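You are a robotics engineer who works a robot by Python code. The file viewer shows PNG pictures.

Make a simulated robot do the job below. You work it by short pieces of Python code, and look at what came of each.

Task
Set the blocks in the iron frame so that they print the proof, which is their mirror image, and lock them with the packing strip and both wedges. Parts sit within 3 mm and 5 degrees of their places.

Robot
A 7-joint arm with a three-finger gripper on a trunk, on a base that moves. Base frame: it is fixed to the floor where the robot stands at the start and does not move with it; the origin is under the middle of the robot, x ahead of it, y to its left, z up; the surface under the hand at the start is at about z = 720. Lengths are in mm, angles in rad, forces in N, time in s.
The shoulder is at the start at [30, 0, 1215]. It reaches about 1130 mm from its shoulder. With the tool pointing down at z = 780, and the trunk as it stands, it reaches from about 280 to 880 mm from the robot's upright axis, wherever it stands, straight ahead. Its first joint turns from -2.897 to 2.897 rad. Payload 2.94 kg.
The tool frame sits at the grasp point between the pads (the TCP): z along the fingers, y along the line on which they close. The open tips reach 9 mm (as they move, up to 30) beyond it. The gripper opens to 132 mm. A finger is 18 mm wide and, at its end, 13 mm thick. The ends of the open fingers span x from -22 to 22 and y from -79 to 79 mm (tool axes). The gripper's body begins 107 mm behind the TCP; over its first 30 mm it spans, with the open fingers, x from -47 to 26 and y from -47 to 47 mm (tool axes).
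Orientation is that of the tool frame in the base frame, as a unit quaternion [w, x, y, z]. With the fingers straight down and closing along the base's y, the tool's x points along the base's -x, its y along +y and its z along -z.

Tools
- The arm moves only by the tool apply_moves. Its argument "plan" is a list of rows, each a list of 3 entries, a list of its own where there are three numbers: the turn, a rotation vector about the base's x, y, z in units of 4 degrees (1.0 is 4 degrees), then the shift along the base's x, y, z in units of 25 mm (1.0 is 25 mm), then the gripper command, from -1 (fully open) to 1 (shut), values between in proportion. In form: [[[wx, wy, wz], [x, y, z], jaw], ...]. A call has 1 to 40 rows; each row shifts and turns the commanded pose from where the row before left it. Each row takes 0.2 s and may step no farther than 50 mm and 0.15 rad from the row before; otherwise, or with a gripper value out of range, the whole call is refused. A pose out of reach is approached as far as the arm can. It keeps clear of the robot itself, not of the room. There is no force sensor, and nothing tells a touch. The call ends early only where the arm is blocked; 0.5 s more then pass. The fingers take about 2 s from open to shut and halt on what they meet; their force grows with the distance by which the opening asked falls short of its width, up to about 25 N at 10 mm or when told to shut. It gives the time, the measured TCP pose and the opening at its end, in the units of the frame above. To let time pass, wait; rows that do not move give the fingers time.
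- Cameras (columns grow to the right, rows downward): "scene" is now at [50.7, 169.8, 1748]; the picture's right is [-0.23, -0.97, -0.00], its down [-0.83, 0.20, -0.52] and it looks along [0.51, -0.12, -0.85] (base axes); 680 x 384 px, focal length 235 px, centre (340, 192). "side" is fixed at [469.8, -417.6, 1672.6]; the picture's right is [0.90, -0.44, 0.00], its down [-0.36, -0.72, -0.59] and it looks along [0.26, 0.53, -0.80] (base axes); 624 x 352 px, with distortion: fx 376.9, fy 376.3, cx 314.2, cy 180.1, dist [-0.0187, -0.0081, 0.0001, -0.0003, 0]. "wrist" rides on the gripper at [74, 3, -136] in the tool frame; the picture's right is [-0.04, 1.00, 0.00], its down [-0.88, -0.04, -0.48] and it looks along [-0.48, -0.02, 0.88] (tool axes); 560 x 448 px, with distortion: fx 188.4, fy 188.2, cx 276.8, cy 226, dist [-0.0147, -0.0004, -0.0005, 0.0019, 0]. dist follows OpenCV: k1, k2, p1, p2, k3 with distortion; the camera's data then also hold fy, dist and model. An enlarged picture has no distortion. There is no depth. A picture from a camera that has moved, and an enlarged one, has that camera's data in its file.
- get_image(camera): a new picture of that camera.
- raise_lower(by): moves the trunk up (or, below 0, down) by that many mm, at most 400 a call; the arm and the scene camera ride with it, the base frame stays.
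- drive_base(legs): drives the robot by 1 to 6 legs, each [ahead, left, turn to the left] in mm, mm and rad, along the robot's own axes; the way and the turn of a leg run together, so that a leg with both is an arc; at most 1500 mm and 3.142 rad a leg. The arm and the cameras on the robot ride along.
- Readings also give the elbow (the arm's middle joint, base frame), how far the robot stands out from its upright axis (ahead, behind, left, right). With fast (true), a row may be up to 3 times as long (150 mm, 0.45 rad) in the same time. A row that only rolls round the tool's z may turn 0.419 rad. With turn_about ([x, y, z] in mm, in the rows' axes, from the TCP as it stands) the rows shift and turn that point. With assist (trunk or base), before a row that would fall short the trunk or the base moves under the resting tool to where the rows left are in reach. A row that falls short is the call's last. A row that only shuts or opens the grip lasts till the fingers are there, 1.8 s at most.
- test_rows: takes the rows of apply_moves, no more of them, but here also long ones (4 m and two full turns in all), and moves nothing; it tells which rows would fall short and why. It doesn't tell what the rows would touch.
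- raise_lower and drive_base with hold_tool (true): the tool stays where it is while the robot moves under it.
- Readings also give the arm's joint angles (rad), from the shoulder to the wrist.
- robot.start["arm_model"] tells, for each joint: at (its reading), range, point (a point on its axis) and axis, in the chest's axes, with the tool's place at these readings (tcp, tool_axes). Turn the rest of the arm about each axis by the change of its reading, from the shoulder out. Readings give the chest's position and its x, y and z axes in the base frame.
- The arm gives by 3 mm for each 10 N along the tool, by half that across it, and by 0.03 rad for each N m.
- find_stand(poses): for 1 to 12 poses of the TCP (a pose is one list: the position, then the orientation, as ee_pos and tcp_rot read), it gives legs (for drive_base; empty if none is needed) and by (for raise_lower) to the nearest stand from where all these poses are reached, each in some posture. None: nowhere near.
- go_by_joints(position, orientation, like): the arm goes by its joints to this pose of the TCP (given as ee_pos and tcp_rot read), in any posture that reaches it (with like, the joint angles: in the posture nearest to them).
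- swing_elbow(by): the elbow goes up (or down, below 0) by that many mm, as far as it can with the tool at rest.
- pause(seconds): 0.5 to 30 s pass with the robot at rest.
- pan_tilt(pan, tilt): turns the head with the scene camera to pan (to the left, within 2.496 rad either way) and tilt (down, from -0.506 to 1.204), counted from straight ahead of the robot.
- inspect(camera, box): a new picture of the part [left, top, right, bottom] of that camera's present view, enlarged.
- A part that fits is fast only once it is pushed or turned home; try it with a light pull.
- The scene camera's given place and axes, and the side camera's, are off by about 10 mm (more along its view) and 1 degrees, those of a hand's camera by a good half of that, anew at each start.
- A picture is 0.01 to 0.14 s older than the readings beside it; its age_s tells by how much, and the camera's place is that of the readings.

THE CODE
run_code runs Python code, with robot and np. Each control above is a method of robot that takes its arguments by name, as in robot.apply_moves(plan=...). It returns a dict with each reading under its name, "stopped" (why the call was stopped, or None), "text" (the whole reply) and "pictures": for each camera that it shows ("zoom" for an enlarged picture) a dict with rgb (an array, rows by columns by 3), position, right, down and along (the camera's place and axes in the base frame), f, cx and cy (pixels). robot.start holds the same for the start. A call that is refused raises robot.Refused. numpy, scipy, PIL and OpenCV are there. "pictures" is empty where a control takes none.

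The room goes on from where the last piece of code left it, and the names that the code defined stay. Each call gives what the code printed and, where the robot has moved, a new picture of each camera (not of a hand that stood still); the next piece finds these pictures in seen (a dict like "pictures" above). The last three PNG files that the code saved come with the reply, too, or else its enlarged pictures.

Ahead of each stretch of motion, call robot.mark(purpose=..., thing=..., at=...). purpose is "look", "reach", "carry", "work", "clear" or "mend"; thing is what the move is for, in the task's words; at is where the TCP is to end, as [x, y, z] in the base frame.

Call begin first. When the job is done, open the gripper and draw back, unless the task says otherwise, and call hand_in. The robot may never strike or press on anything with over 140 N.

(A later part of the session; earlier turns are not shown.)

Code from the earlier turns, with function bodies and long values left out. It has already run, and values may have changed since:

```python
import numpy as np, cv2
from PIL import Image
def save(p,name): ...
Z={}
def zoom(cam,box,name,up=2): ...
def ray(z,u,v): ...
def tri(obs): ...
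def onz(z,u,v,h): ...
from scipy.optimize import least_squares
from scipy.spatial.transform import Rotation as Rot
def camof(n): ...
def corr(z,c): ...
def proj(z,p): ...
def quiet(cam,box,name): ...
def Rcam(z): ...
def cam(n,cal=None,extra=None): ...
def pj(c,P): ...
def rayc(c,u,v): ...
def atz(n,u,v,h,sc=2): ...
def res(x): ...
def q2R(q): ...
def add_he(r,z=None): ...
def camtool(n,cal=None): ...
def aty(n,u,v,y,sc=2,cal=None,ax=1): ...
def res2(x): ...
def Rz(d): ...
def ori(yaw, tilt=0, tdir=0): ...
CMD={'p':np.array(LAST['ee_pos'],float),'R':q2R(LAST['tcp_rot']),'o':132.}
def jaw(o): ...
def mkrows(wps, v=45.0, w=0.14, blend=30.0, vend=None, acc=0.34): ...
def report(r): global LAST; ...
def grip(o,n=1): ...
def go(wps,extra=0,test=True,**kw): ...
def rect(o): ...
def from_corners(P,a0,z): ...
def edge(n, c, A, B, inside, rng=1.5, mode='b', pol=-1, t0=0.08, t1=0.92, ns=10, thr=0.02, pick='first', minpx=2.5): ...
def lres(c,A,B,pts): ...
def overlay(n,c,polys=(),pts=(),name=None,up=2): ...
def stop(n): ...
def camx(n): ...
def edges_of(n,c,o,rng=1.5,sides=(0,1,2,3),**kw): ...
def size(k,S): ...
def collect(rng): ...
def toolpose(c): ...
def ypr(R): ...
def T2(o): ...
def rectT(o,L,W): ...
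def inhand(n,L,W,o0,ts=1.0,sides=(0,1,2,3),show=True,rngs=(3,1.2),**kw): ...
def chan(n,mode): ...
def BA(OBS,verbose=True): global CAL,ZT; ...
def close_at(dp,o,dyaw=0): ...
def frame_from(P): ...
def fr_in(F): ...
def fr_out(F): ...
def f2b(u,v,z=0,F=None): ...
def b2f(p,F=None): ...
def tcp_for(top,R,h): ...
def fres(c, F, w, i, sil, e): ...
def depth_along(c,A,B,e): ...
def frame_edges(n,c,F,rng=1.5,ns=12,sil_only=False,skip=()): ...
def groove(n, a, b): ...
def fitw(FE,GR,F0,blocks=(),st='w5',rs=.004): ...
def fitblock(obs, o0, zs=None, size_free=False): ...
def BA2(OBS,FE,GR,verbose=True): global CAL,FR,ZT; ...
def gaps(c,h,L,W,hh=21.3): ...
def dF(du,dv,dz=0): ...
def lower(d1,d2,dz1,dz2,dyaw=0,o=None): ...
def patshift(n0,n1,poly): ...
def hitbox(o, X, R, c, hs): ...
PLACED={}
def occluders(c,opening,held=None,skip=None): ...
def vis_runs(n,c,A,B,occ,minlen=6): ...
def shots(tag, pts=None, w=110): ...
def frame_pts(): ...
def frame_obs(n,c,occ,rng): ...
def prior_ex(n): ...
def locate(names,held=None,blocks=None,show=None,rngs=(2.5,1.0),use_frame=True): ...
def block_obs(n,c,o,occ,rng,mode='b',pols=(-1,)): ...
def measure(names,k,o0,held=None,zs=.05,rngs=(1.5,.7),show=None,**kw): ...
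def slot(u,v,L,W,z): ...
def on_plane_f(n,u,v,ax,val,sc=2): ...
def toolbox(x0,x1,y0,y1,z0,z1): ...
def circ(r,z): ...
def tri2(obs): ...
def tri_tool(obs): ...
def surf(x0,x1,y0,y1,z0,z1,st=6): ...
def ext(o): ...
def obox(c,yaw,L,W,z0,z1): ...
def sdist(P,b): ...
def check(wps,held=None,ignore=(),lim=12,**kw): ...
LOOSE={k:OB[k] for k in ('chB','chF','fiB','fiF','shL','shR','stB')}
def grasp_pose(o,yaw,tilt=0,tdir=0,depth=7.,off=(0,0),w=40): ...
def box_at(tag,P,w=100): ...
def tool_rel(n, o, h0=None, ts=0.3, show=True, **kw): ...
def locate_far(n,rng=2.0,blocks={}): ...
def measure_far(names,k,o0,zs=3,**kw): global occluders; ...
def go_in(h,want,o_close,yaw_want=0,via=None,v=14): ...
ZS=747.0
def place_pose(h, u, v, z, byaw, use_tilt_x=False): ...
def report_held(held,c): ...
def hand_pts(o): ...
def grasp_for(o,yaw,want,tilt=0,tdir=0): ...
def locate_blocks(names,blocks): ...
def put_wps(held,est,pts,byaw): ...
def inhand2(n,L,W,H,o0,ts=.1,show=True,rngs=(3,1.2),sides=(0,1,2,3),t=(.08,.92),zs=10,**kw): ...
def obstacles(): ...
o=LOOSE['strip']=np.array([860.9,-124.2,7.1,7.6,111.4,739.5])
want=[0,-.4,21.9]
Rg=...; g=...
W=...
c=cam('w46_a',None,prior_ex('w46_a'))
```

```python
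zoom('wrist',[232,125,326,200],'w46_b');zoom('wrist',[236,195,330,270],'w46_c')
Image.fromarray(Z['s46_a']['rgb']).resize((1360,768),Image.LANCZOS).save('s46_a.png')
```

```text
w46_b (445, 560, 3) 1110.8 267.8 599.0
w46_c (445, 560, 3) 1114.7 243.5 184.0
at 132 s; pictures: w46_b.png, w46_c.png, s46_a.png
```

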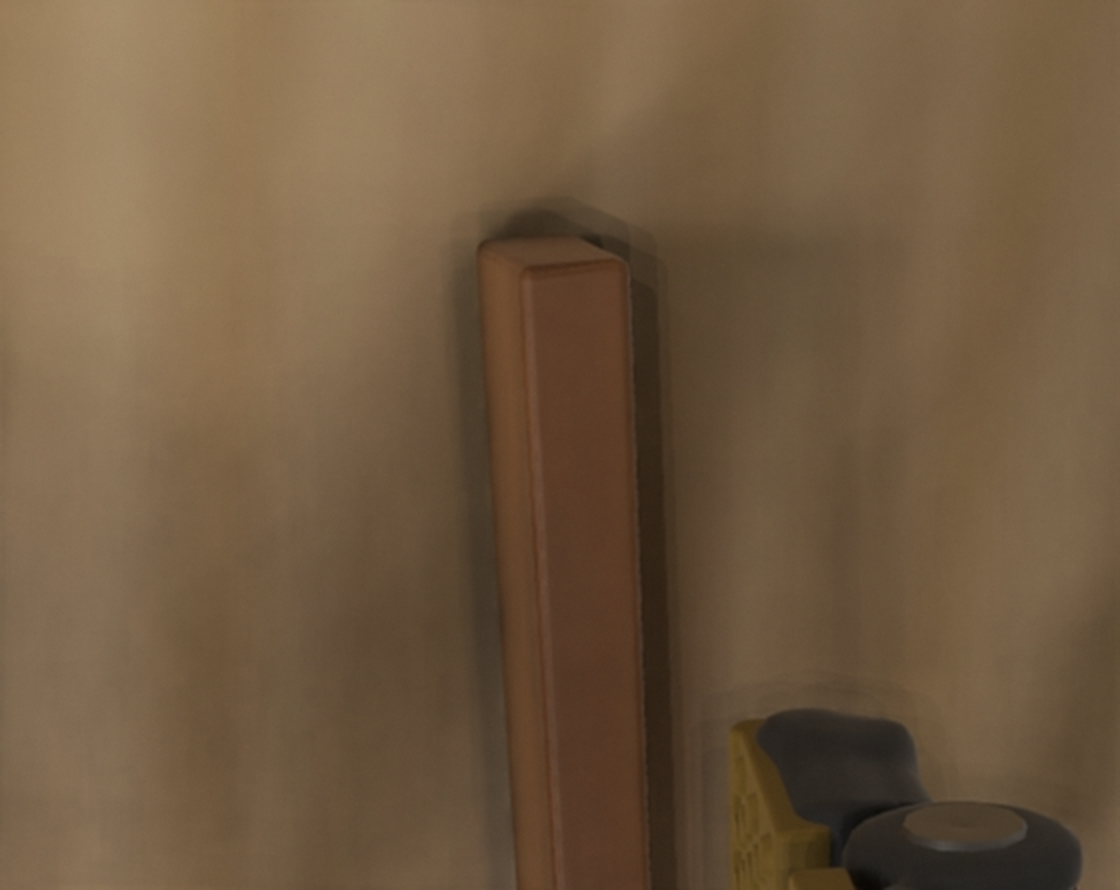

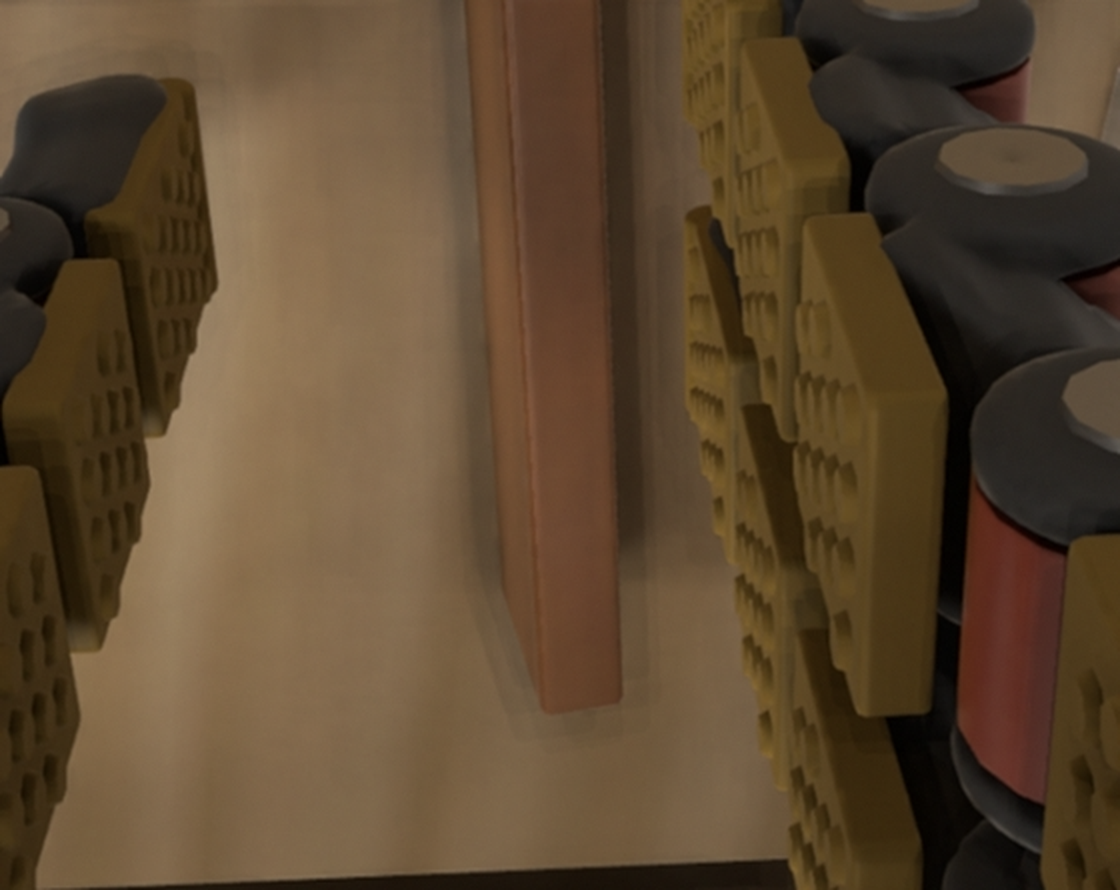

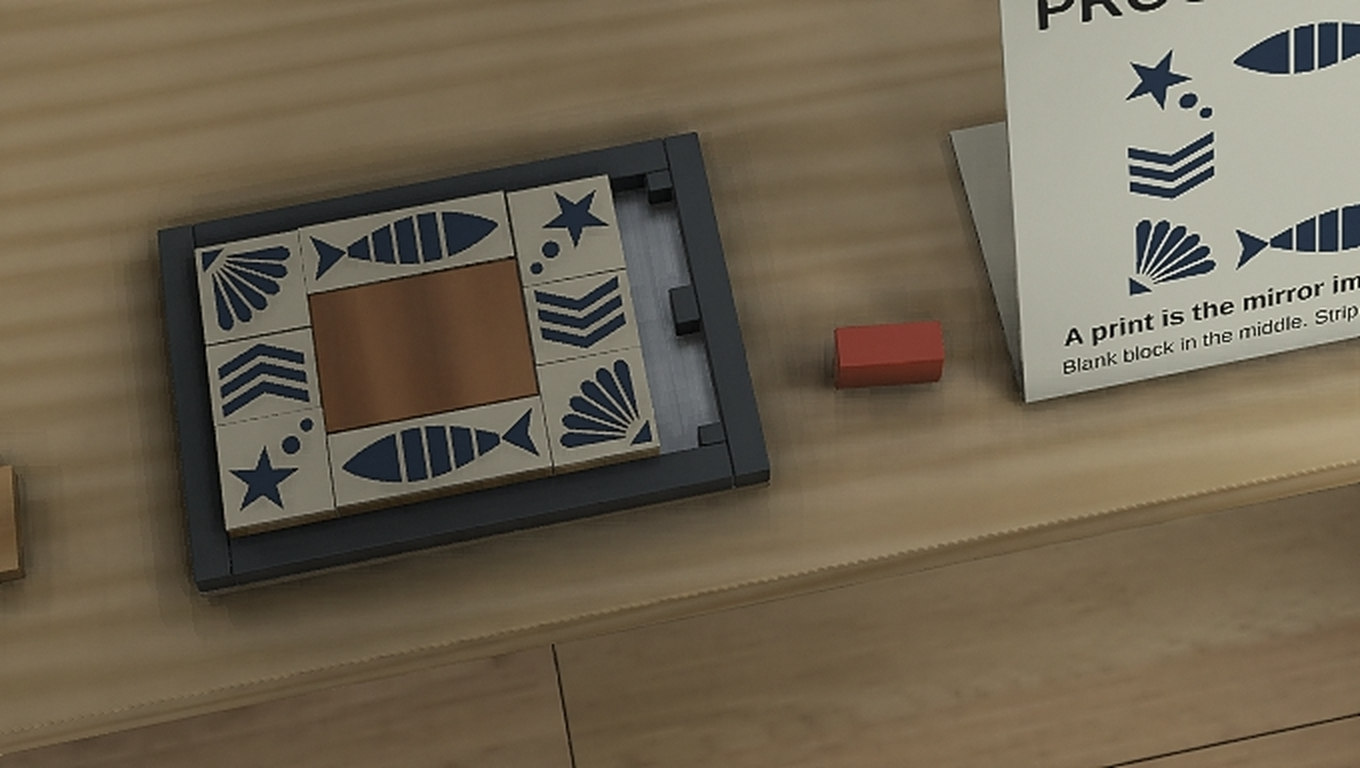

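```python
def pnp(obs,L,W,H,o0,ts=(.15,.15),free_L=False,show=None):
    # obs: (view,u,v,(sx,sy,sz)) corners in 2x pixels
    def pts(x,Lx): return [np.array(x[:3])+T2(x)@[sx*Lx/2,sy*W/2,sz*H] for _,_,_,(sx,sy,sz) in obs]
    def f(x):
        Lx=x[6];return np.concatenate([(pj(camtool(n),P)-[u/2,v/2])/1. for (n,u,v,_),P in zip(obs,pts(x,Lx))]+[(x[4:6]-np.array(o0[4:6]))/np.array(ts),[(Lx-L)/(3 if free_L else .01)]])
    s=least_squares(f,np.r_[o0,L]);x=s.x;print('pose',x.round(2),'res',s.fun[:2*len(obs)].round(1))
    if show:
        P=rectT(x,x[6],W);overlay(show,camtool(show),[P,P+T2(x)@[0,0,H]])
    return x[:6]
SL,SW,SH=111.3,7.4,19.7
ob=[('w46_b',524,268,(1,-1,0)),('w46_b',628,259,(1,1,0)),('w46_b',477,241,(1,-1,1)),('w46_b',584,236,(1,1,1)),('w46_c',542,715,(-1,-1,0)),('w46_c',623,703,(-1,1,0))]
h=pnp(ob,SL,SW,SH,[0,8,38,0,9.9,0])
h_=pnp(ob,SL,SW,SH,[0,8,38,0,9.9,0],ts=(5,.15))
```

```text
pose [ -2.04   9.23  35.92  -0.14   9.85  -0.01 111.3 ] res [ 0.4  0.1  0.4  0.5  2.8  0.1 -3.7 -1.   0.9  0.1 -0.9  0.2]
pose [ -2.04   9.2   35.91  -0.17   9.42  -0.01 111.3 ] res [-0.1  0.1 -0.   0.5  3.3  0.1 -3.2 -1.1  0.9  0.  -0.9  0.3]
at 132 s; pictures: none, as the robot has not moved
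```

```python
r=go_in(h,[0,-.5,22.0],1.0)
zoom('wrist',[226,118,320,193],'w47_b');zoom('wrist',[226,195,320,270],'w47_c')
```

```text
t 133.8 pos [858.6, -123.5, 761.2] err [-0.6  2.3 -1.1] rot err deg [ 0.26  0.19 -0.14] open 8.2 stopped None q [0.621, 1.208, 0.319, 0.721, 0.171, 0.771, 0.712]
w47_b (445, 560, 3) 1108.2 303.4 639.6
w47_c (445, 560, 3) 1114.7 302.8 184.0
at 134 s; pictures: scene, wrist, side, w47_b.png, w47_c.png
```

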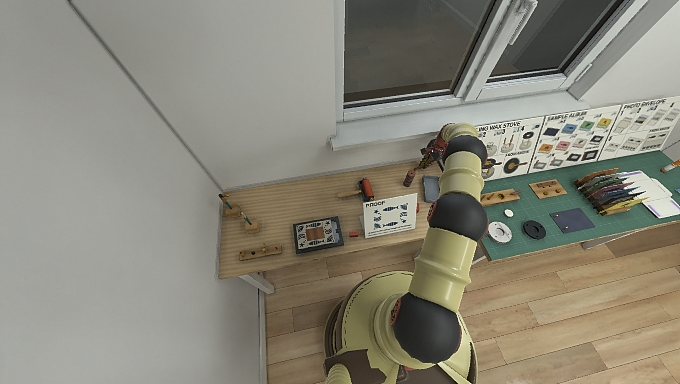

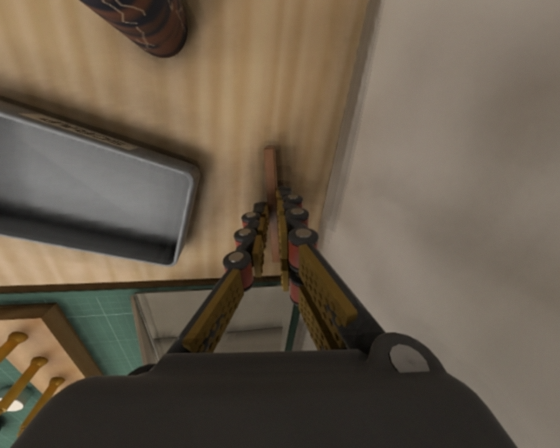

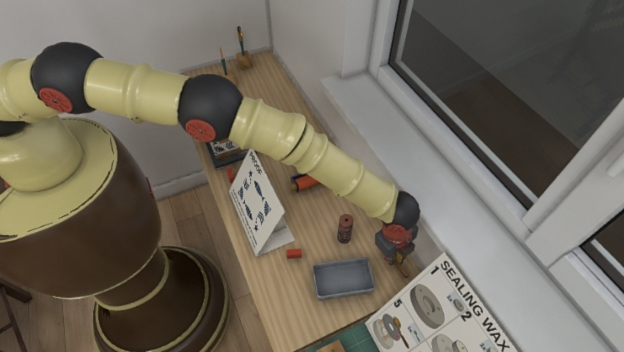

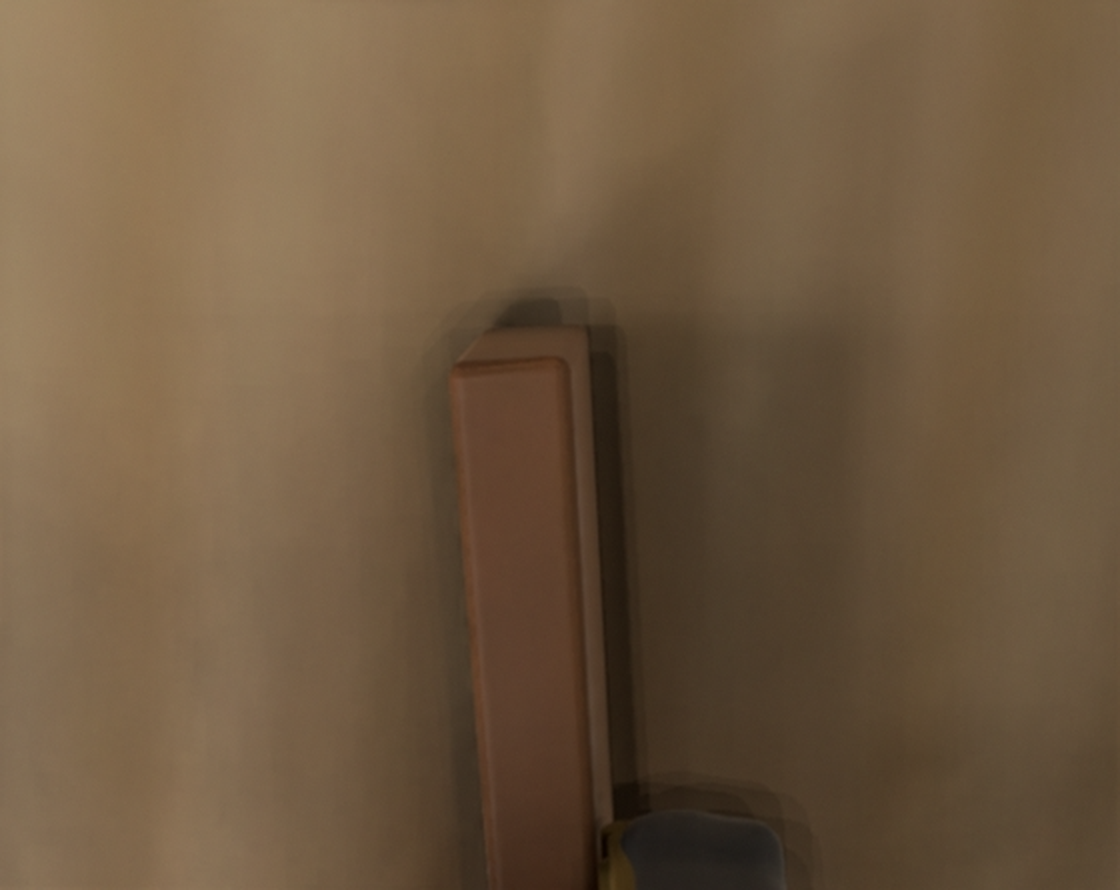

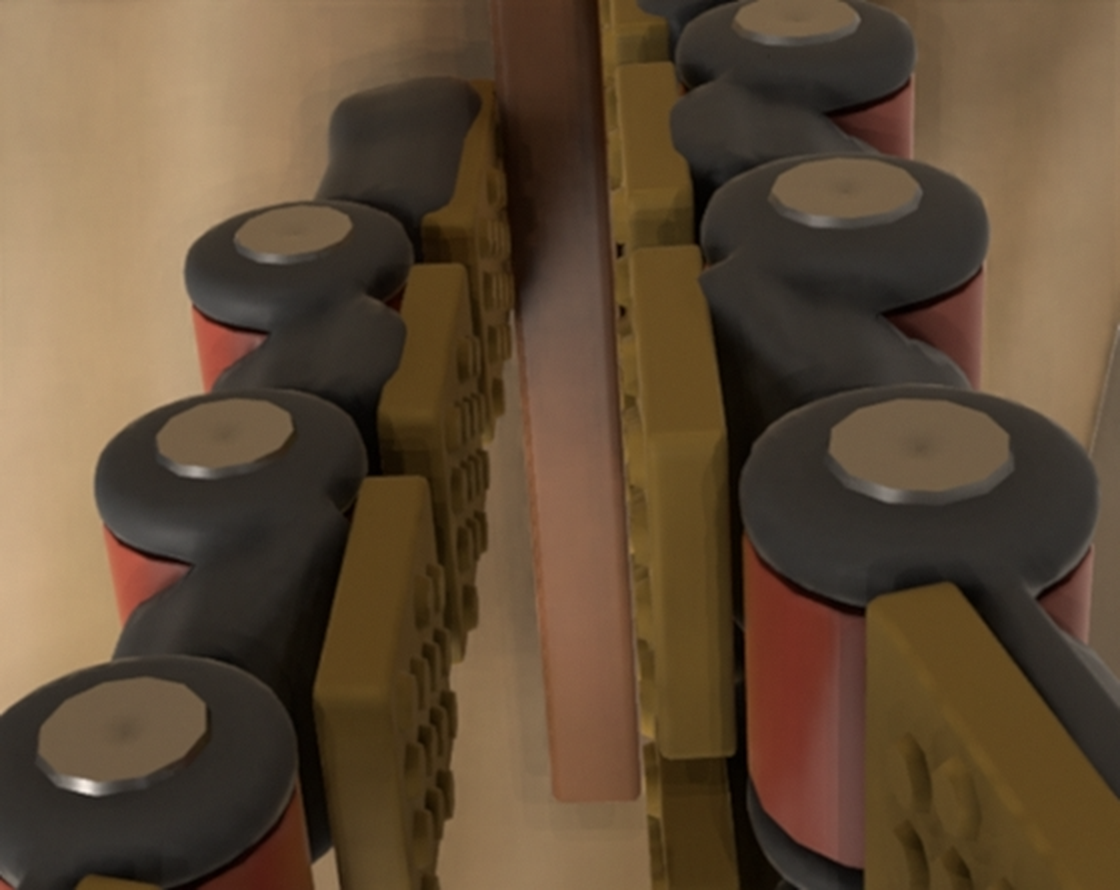

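```python
ob=[('w47_b',450,364,(1,-1,0)),('w47_b',569,357,(1,1,0)),('w47_b',485,328,(1,-1,1)),('w47_b',590,323,(1,1,1)),('w47_c',553,801,(-1,-1,0)),('w47_c',641,799,(-1,1,0))]
SW=7.6
h=pnp(ob,SL,SW,SH,[0,0,22,0,0,-.2],ts=(5,.2),show='w47_b')
print('tips',aty('w47_c',494,82,-4.4).round(1),aty('w47_b',604,824,4.4).round(1),ext(8.2))
strip=LOOSE.pop('strip');held=(h,SL,SW,SH)
hov,Rt=place_pose(h,0,-75.5,751+SH,0,True)
W=[(CMD['p']+[-14,0,18],CMD['R'],1),(CMD['p']+[-46,0,60],CMD['R'],1),([803,-115,895],ori(-80,8,0),1),([780,70,900],ori(-60,4,0),1),([735,370,860],ori(-15),1),(hov+[20,-8,35],Rt,1),(hov,Rt,1)]
check(W,held,lim=25,acc=.22,blend=30)
```

```text
pose [ -0.82  -0.14  22.11   0.15  -3.58  -0.09 111.3 ] res [ 0.5 -0.8 -0.4 -0.  -0.   0.4 -0.2  0.4  0.6 -0.5 -0.5  0.6]
tips [10.3 -4.4 24.7] [22.8  4.4 25.7] 28.496377849449022
22 rows; every row is in reach {('fing', 'table'): (17.4, 0.0), ('body', 'sill'): (6.2, 0.01), ('wrist', 'sill'): (17.9, 0.0), ('held', 'table'): (6.5, 0.0), ('held', 'NR'): (5.6, 1.0), ('held', 'MR'): (5.6, 1.0), ('held', 'FR'): (5.2, 1.0), ('fing', 'NR'): (16.4, 1.0), ('fing', 'MR'): (16.3, 1.0), ('fing', 'FR'): (16.3, 1.0), ('held', 'fN'): (12.5, 1.0), ('held', 'fF'): (12.5, 1.0), ('held', 'fR'): (18.5, 1.0), ('held', 'lug0'): (13.0, 1.0), ('held', 'lug1'): (13.0, 1.0), ('held', 'lug2'): (13.0, 1.0)}
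at 134 s; pictures: scene, wrist, side, w47_b_o.png
```

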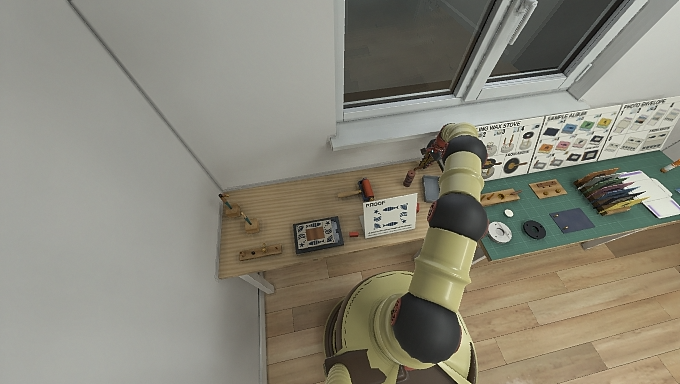

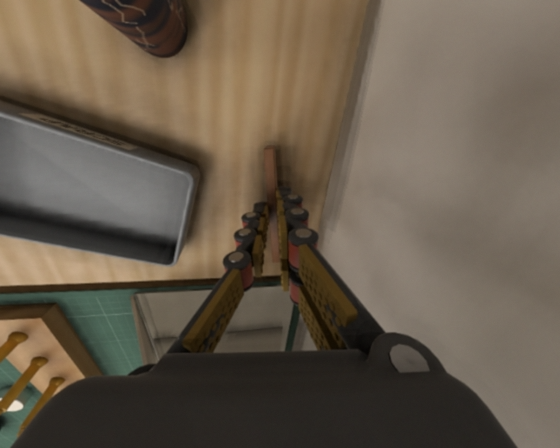

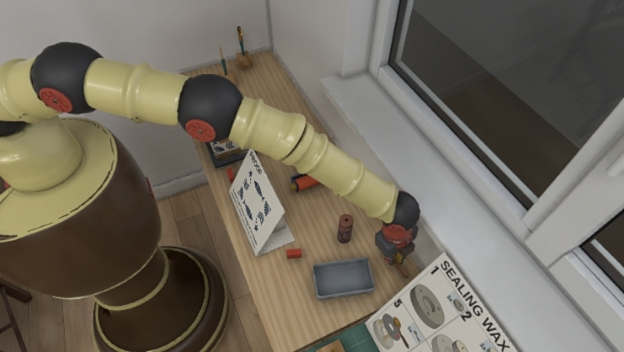

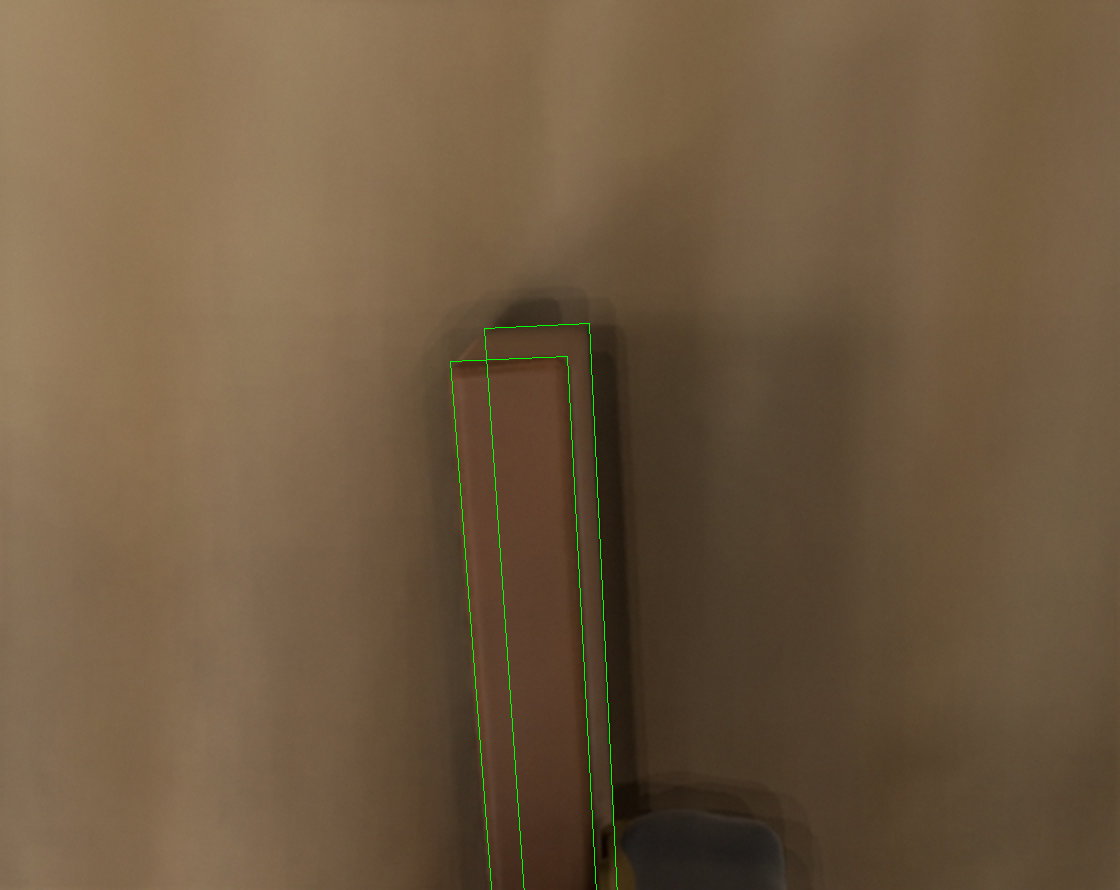

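```python
import inspect as _insp
W[0]=(CMD['p']+[-14,0,14],W[0][1],W[0][2])
W[1]=(CMD['p']+[-50,0,56],W[1][1],W[1][2])
check(W,held,lim=14,acc=.22,blend=30)
```

```text
22 rows; every row is in reach {('body', 'sill'): (7.4, 0.01), ('held', 'table'): (6.1, 0.0), ('held', 'NR'): (5.6, 1.0), ('held', 'MR'): (5.6, 1.0), ('held', 'FR'): (5.2, 1.0), ('held', 'fN'): (12.5, 1.0), ('held', 'fF'): (12.5, 1.0), ('held', 'lug0'): (13.0, 1.0), ('held', 'lug1'): (13.0, 1.0), ('held', 'lug2'): (13.0, 1.0)}
at 134 s; pictures: scene, wrist, side
```

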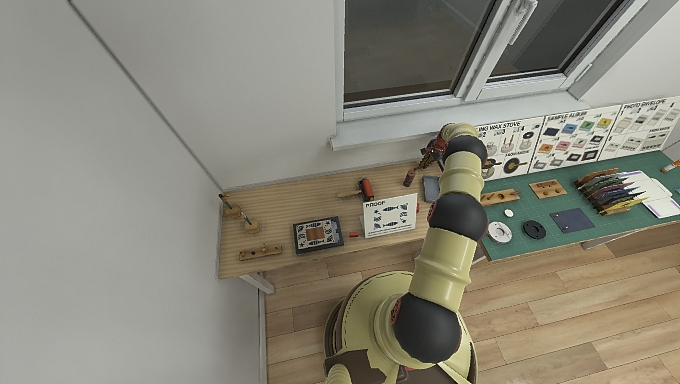

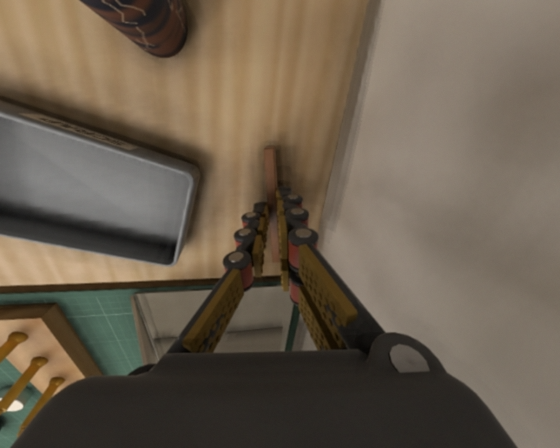

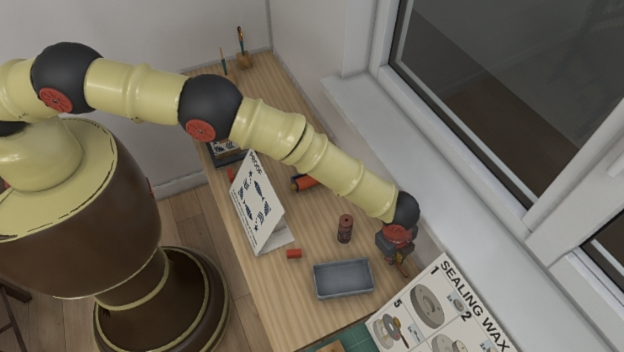

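```python
robot.mark(purpose='carry',thing='packing strip',at=[float(x) for x in hov])
r=go(W,acc=.22,blend=30)
zoom('wrist',[226,118,320,193],'w48_b');zoom('wrist',[226,195,320,270],'w48_c');zoom('wrist',[170,90,380,258],'w48_a')
```

```text
t 139.2 pos [602.0, 429.5, 790.9] err [-0.9  1.  -0.1] rot err deg [-0.09  0.1  -0.2 ] open 8.2 stopped None q [-0.267, 0.382, 0.848, 1.676, -0.229, 0.26, 0.515]
w48_b (445, 560, 3) 1108.2 303.4 639.6
w48_c (445, 560, 3) 1114.7 302.8 184.0
w48_a (445, 560, 3) 492.6 286.2 360.8
at 139 s; pictures: scene, wrist, side, w48_b.png, w48_c.png, w48_a.png
```

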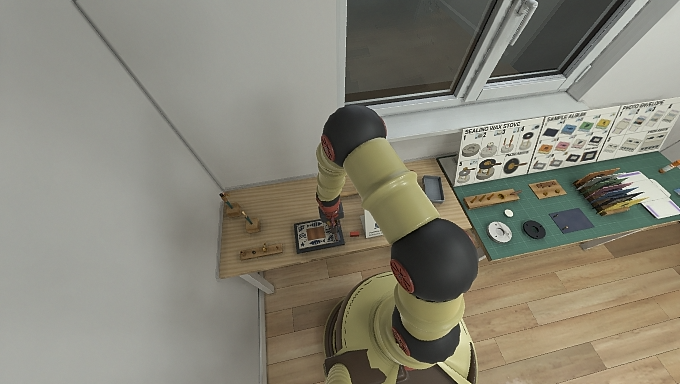

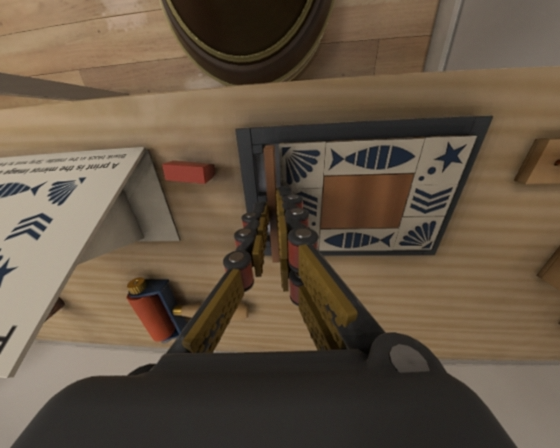

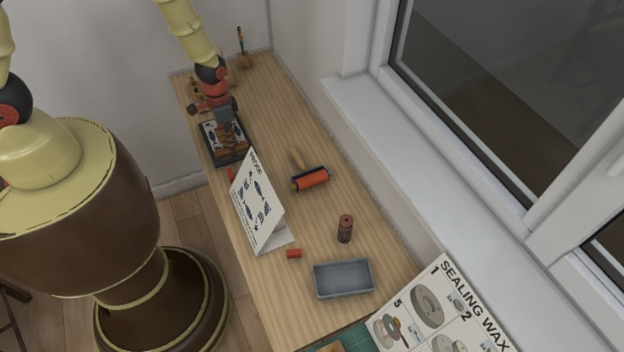

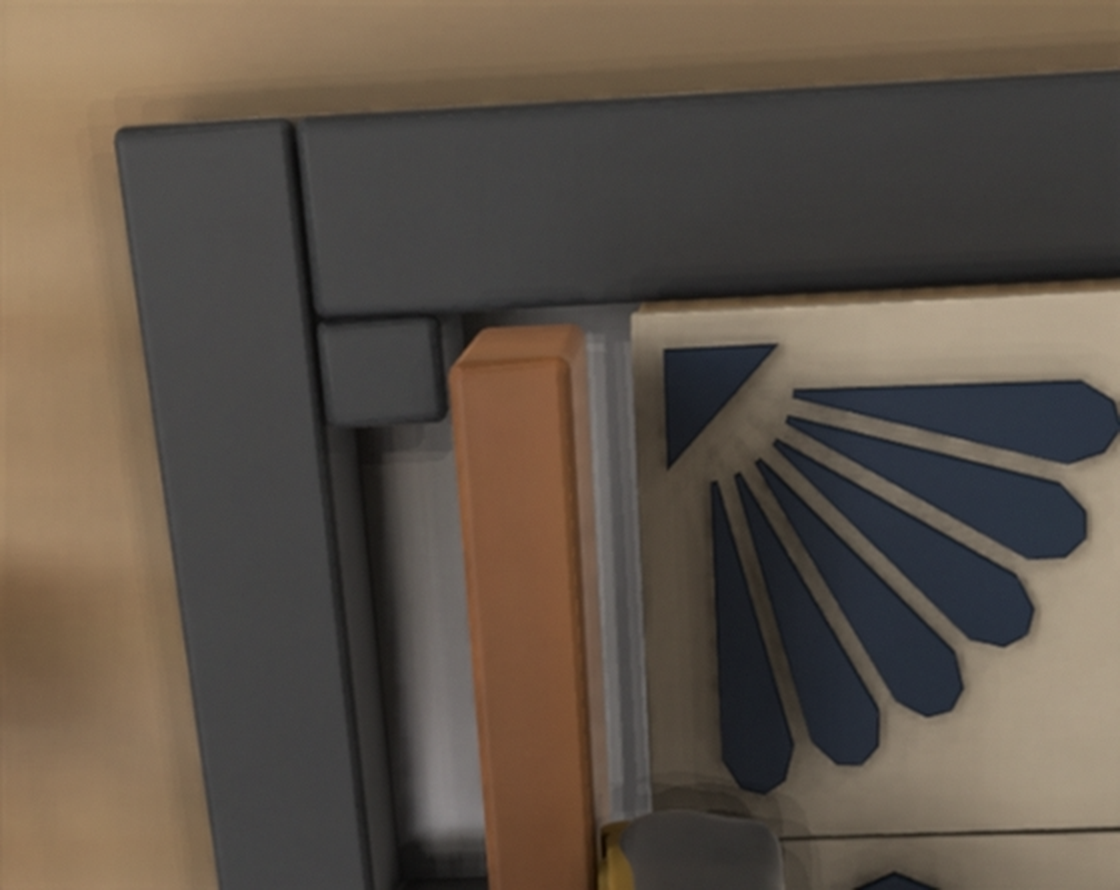

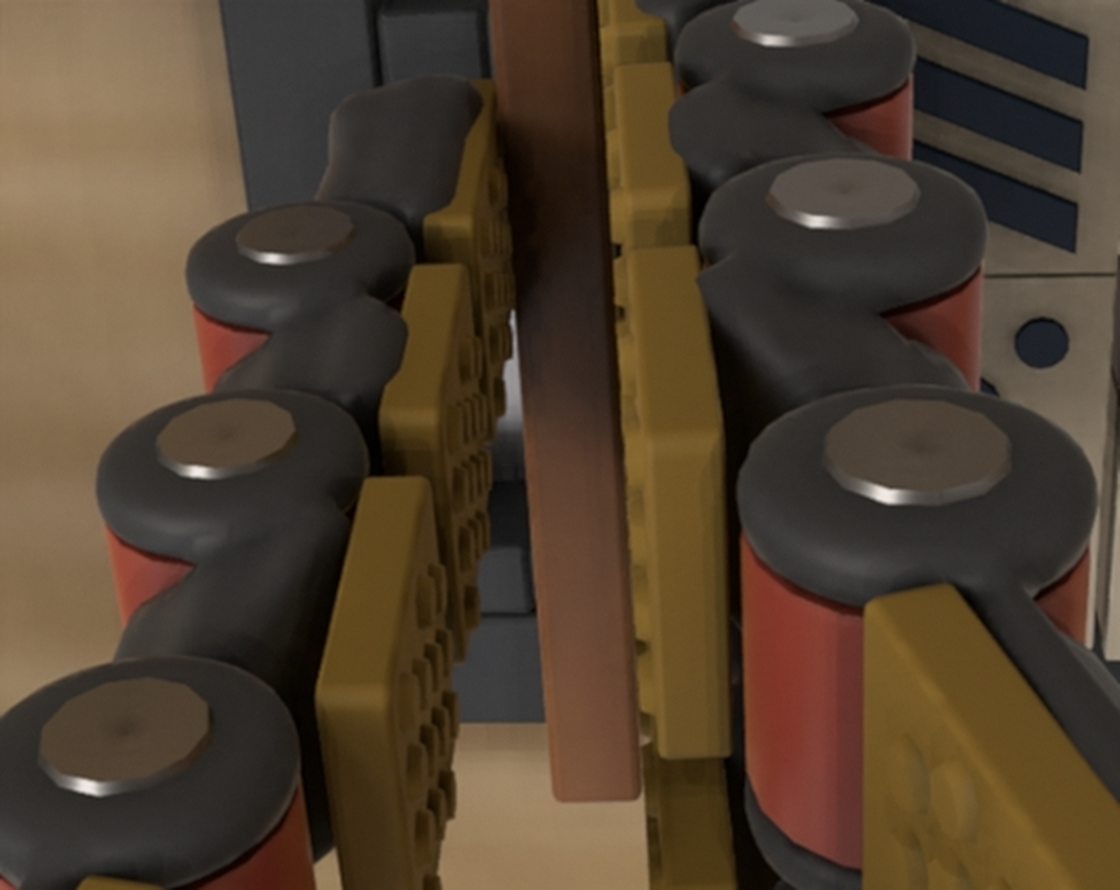

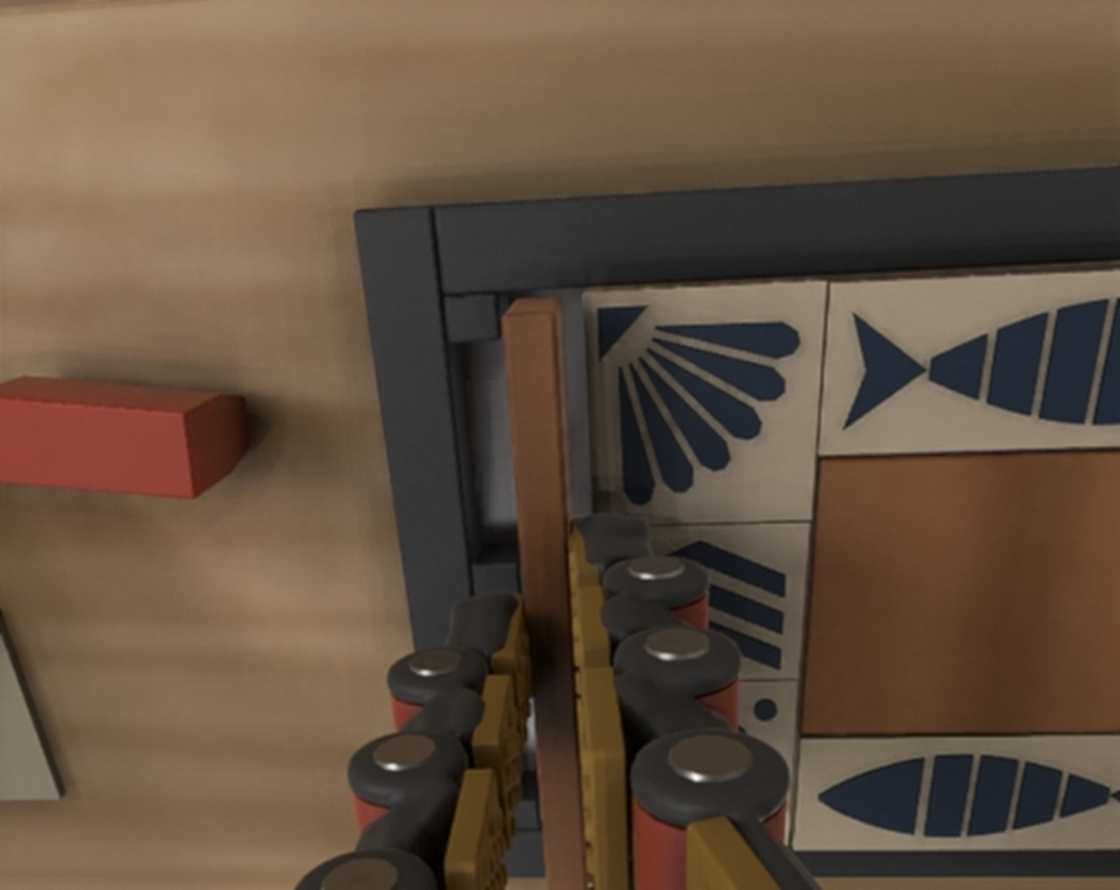

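```python
obs=[('w48_b',450,367,(1,-1,0)),('w48_b',569,359,(1,1,0)),('w48_b',483,327,(1,-1,1)),('w48_b',586,323,(1,1,1)),('w48_c',553,802,(-1,-1,0)),('w48_c',641,799,(-1,1,0))]
h2=pnp(obs,SL,SW,SH,h,ts=(5,5),show='w48_b')
names=shots('w48',frame_pts())
print(names)
held=(h2,SL,SW,SH)
est=locate(names,held,blocks={k:PLACED[k] for k in ['NL','FL','FM','NM']})
T,B,yw=report_held(held,camx(names[0]))
print(T.round(1),B.round(1))
for k in ['NR','MR','FR']:
    try: measure(names+['w48_b'],k,PLACED[k],held)
    except Exception as e: print(k,e)
```

```text
pose [ -0.85  -0.12  21.34   0.18  -2.97   0.67 111.3 ] res [ 0.2 -0.7 -0.1  0.6 -0.7  0.3  0.6 -0.2  0.5 -0.7 -0.5  0.7]
['w48_1', 'w48_2', 'w48_3', 'w48_4', 'w48_5', 'w48_6']
tool-cmd [-0.98  1.8   0.59] rot deg [-0.08  0.34 -0.15] sd [0.08 0.11 0.06]
   [('1', 'o1', 7, -0.0), ('2', 'o0', 14, -0.0), ('2', 'o3', 14, 0.2), ('3', 'o1', 14, 0.0), ('4', 'o3', 14, 0.2), ('5', 'o0', 14, 0.2), ('5', 'o3', 4, 0.4), ('6', 'o3', 8, 0.1)] [('2', 'g3', -0.4), ('3', 'g1', -0.3), ('4', 'g3', 0.4), ('5', 'g3', -0.6), ('6', 'g3', 0.6)] [('2', 'b0', 0.1), ('2', 'b0', 0.1), ('2', 'b1', -0.7), ('2', 'b2', -0.4), ('2', 'b3', 0.9), ('2', 'b0', -0.9), ('2', 'b2', 0.7), ('2', 'b3', -0.0), ('3', 'b0', -0.3), ('3', 'b1', 0.9), ('3', 'b2', -0.2), ('4', 'b0', 0.4), ('4', 'b1', -0.2), ('4', 'b2', -0.1), ('4', 'b3', -0.1), ('4', 'b3', -1.0), ('5', 'b0', -0.3), ('5', 'b1', -0.5), ('5', 'b3', 0.9), ('5', 'b0', -1.2), ('5', 'b3', -0.2), ('6', 'b0', 0.4), ('6', 'b1', -0.2), ('6', 'b2', -0.1), ('6', 'b3', -0.0), ('6', 'b0', -0.3), ('6', 'b2', -0.1), ('6', 'b3', -0.9)]
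held bottom u -56.65..54.66 v -78.53..-70.49 z 749.45..751.67 | top u -56.27..55.04 v -78.29..-70.25 z 770.26 | yaw -0.23 centre [ -0.99 -74.51 750.56]
  tips [[-23.5, -70.5, 763.0], [20.5, -70.5, 762.7], [-10.5, -78.7, 763.4], [7.5, -78.7, 763.3]]
[[-56.2 -70.2 771.3]
 [-56.3 -77.8 771.4]
 [ 55.  -78.3 769.2]
 [ 55.  -70.7 769.1]] [[-56.6 -70.5 751.6]
 [-56.6 -78.1 751.7]
 [ 54.6 -78.5 749.5]
 [ 54.7 -70.9 749.5]]
NR [566.93 455.63  -1.33  39.52  39.52 747.04] u -56.59..-17.07 v -68.06..-28.54 yaw -0.00 [('1', 0, 7, -0.2), ('1', 3, 4, -2.2), ('3', 0, 7, 0.1), ('3', 1, 8, -2.6), ('3', 2, 11, -0.3), ('3', 3, 11, -2.1), ('b', 0, 7, -0.3), ('b', 1, 9, -0.4), ('b', 2, 10, -0.1)]
MR [602.97 454.81  -1.62  31.57  39.52 747.  ] u -16.67..15.10 v -68.13..-28.45 yaw -0.29 [('1', 2, 7, -0.0), ('1', 3, 9, -0.2), ('3', 2, 7, -0.4), ('3', 3, 5, -0.2), ('b', 2, 7, -0.1)]
FR [639.13 453.63  -1.28  39.52  39.52 747.  ] u 15.62..55.17 v -68.40..-28.85 yaw 0.05 []
at 139 s; pictures: w48_b_o.png
```

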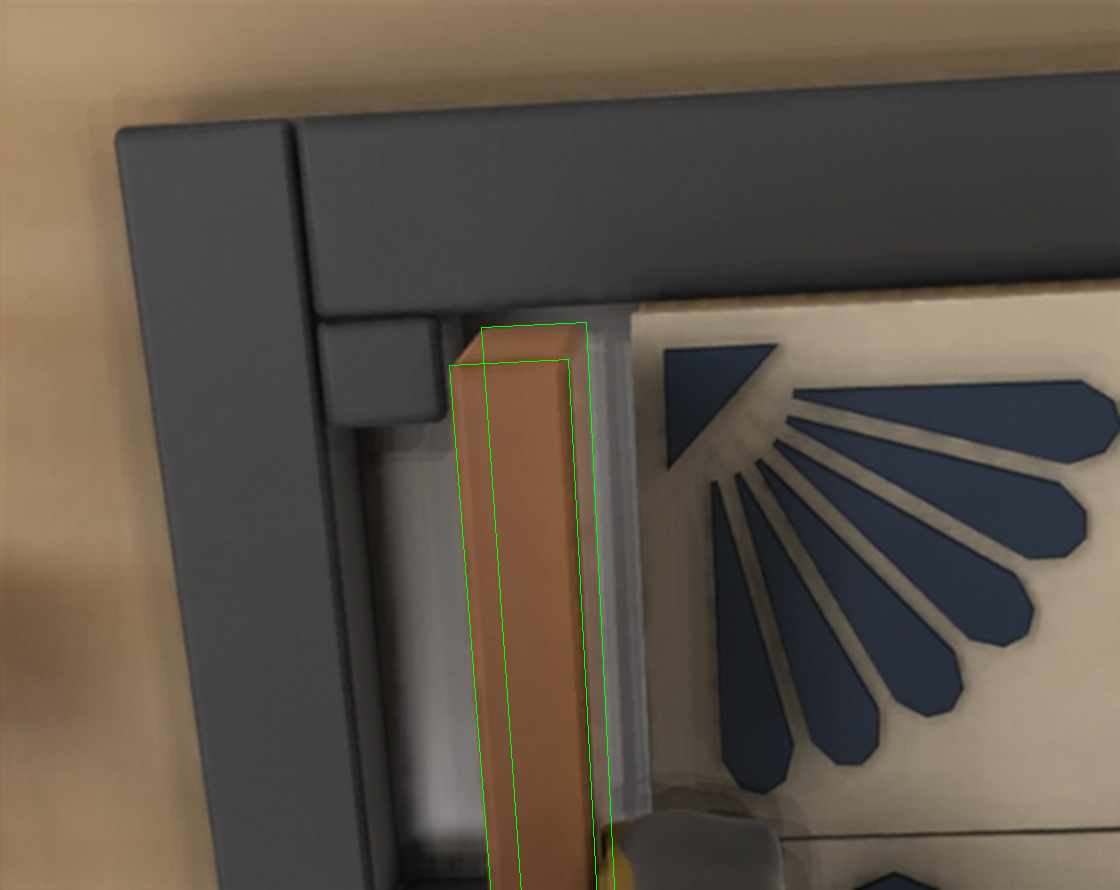

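```python
zoom('wrist',[236,135,286,175],'w48_d')
c=camx('w48_d')
def fb(L): return np.array([f2b(*q) for q in L])
polys=[fb([(-48.5,-92.88,738.5),(-7.3,-92.88,738.5),(-7.3,-92.88,725.5),(-48.5,-92.88,725.5)]),
       fb([(-56.63,-92.88,738.5),(-48.5,-92.88,738.5),(-48.5,-82.9,738.5),(-56.63,-82.9,738.5)]),
       fb([(-56.63,-82.9,738.5),(-56.63,-60,738.5),(-56.63,-60,725.5),(-56.63,-82.9,725.5)]),
       fb([(-56.59,-68.06,747),(-17,-68.06,747),(-17,-68.06,725.5),(-56.59,-68.06,725.5)])]
overlay('w48_d',c,polys)
```

```text
w48_d (445, 560, 3) 2075.6 456.1 1007.9
at 139 s; pictures: w48_d.png, w48_d_o.png
```

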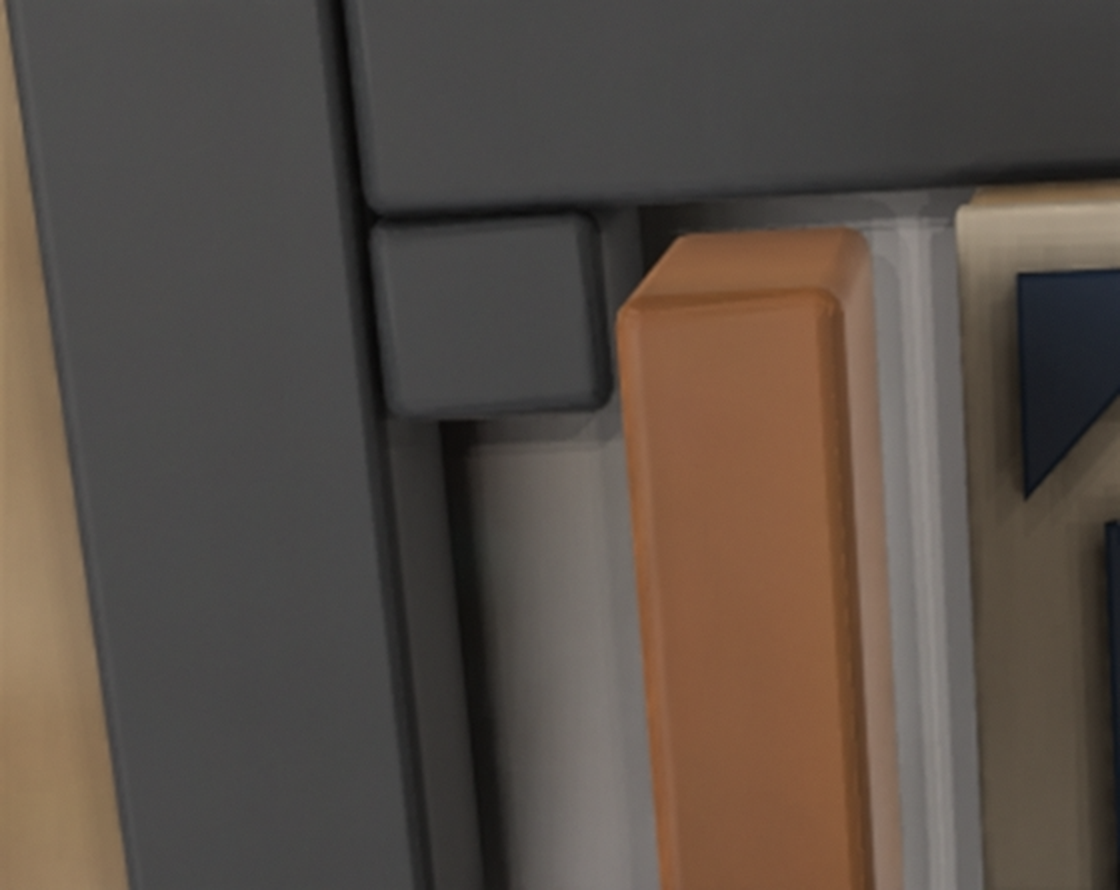

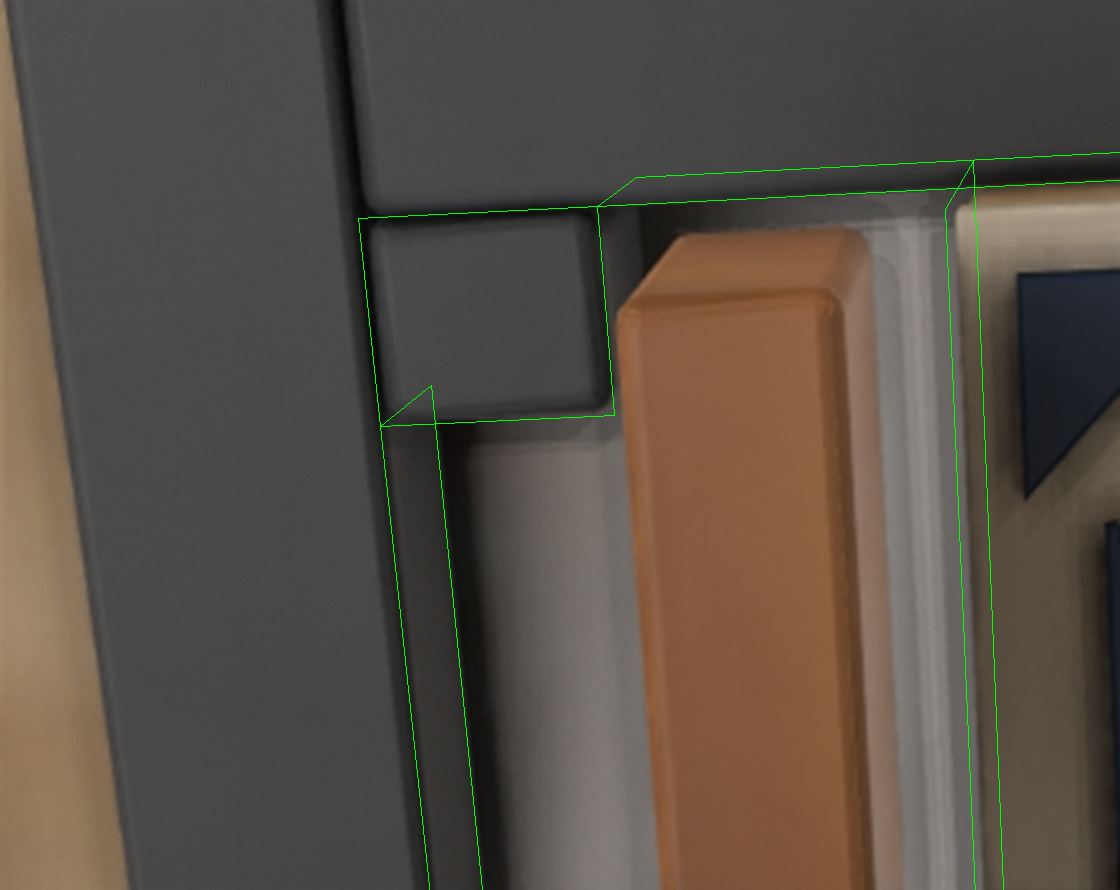

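```python
h0=h.copy();h0[5]=0.1
h3=pnp(obs,SL,SW,SH,h0,ts=(5,.3))
held=(h3,SL,SW,SH)
T,B,yw=report_held(held,camx(names[0]))
W=put_wps(held,est,[(0,-74.5,748),(0,-74.2,741)],0)
print([(w[0]-CMD['p']).round(2) for w in W],np.degrees(Rot.from_matrix(W[-1][1]@CMD['R'].T).as_rotvec()).round(2))
robot.mark(purpose='carry',thing='packing strip',at=[float(x) for x in W[-1][0]])
r=go(W,v=5,w=.02,blend=2,acc=.5)
zoom('wrist',[226,118,320,193],'w49_b');zoom('wrist',[226,195,320,270],'w49_c')
names=shots('w49',frame_pts())
est=locate(names,held,blocks={k:PLACED[k] for k in ['NL','FL','FM','NM']})
T,B,yw=report_held(held,camx(names[0]))
```

```text
pose [ -0.86  -0.13  21.66   0.16  -2.98   0.36 111.3 ] res [ 0.3 -1.1 -0.3  0.1 -0.6  0.8  0.5  0.3  0.5 -0.6 -0.5  0.7]
held bottom u -56.53..54.79 v -78.53..-70.55 z 749.43..751.04 | top u -56.26..55.06 v -78.29..-70.32 z 769.93 | yaw -0.19 centre [ -0.87 -74.54 750.24]
  tips [[-23.5, -70.5, 763.0], [20.5, -70.5, 762.7], [-10.5, -78.7, 763.4], [7.5, -78.7, 763.3]]
[array([ 0.29, -0.46, -2.23]), array([ 0.3 , -0.16, -9.23])] [ 0.66 -0.8   0.19]
t 140.3 pos [602.6, 430.1, 779.9] err [-0.6  1.7 -1.8] rot err deg [-0.19  0.21 -0.03] open 8.2 stopped None q [-0.264, 0.407, 0.862, 1.665, -0.258, 0.215, 0.538]
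w49_b (445, 560, 3) 1108.2 303.4 639.6
w49_c (445, 560, 3) 1114.7 302.8 184.0
tool-cmd [-0.89  1.03  0.5 ] rot deg [-0.2   0.23 -0.06] sd [0.08 0.13 0.07]
   [('1', 'o1', 6, -0.1), ('2', 'o0', 14, 0.1), ('2', 'o3', 14, 0.4), ('3', 'o3', 14, 0.3), ('4', 'o1', 14, 0.0), ('6', 'o0', 14, 0.3), ('6', 'o3', 4, 0.5)] [('3', 'g3', 0.5), ('4', 'g1', -0.4)] [('2', 'b0', 0.1), ('2', 'b0', 0.1), ('2', 'b1', -0.7), ('2', 'b2', -0.4), ('2', 'b3', 0.8), ('2', 'b0', -0.9), ('2', 'b2', 0.7), ('2', 'b3', -0.1), ('3', 'b0', 0.5), ('3', 'b1', -0.4), ('3', 'b2', -0.2), ('3', 'b3', 0.0), ('3', 'b3', -0.7), ('4', 'b0', -0.3), ('4', 'b1', 0.6), ('5', 'b0', 0.5), ('5', 'b1', -0.4), ('5', 'b0', -0.3), ('5', 'b1', 0.7), ('5', 'b2', -0.1), ('5', 'b3', -0.8), ('6', 'b0', -0.2), ('6', 'b1', -0.6), ('6', 'b3', 0.9), ('6', 'b0', -1.2), ('6', 'b3', -0.1)]
held bottom u -55.47..55.85 v -78.95..-71.16 z 740.80..741.02 | top u -55.50..55.81 v -78.91..-71.12 z 760.61 | yaw 0.10 centre [  0.19 -75.05 740.91]
  tips [[-22.7, -71.3, 753.4], [21.3, -71.1, 753.7], [-9.6, -79.4, 753.9], [8.4, -79.3, 754.1]]
at 140 s; pictures: scene, wrist, side, w49_b.png, w49_c.png
```

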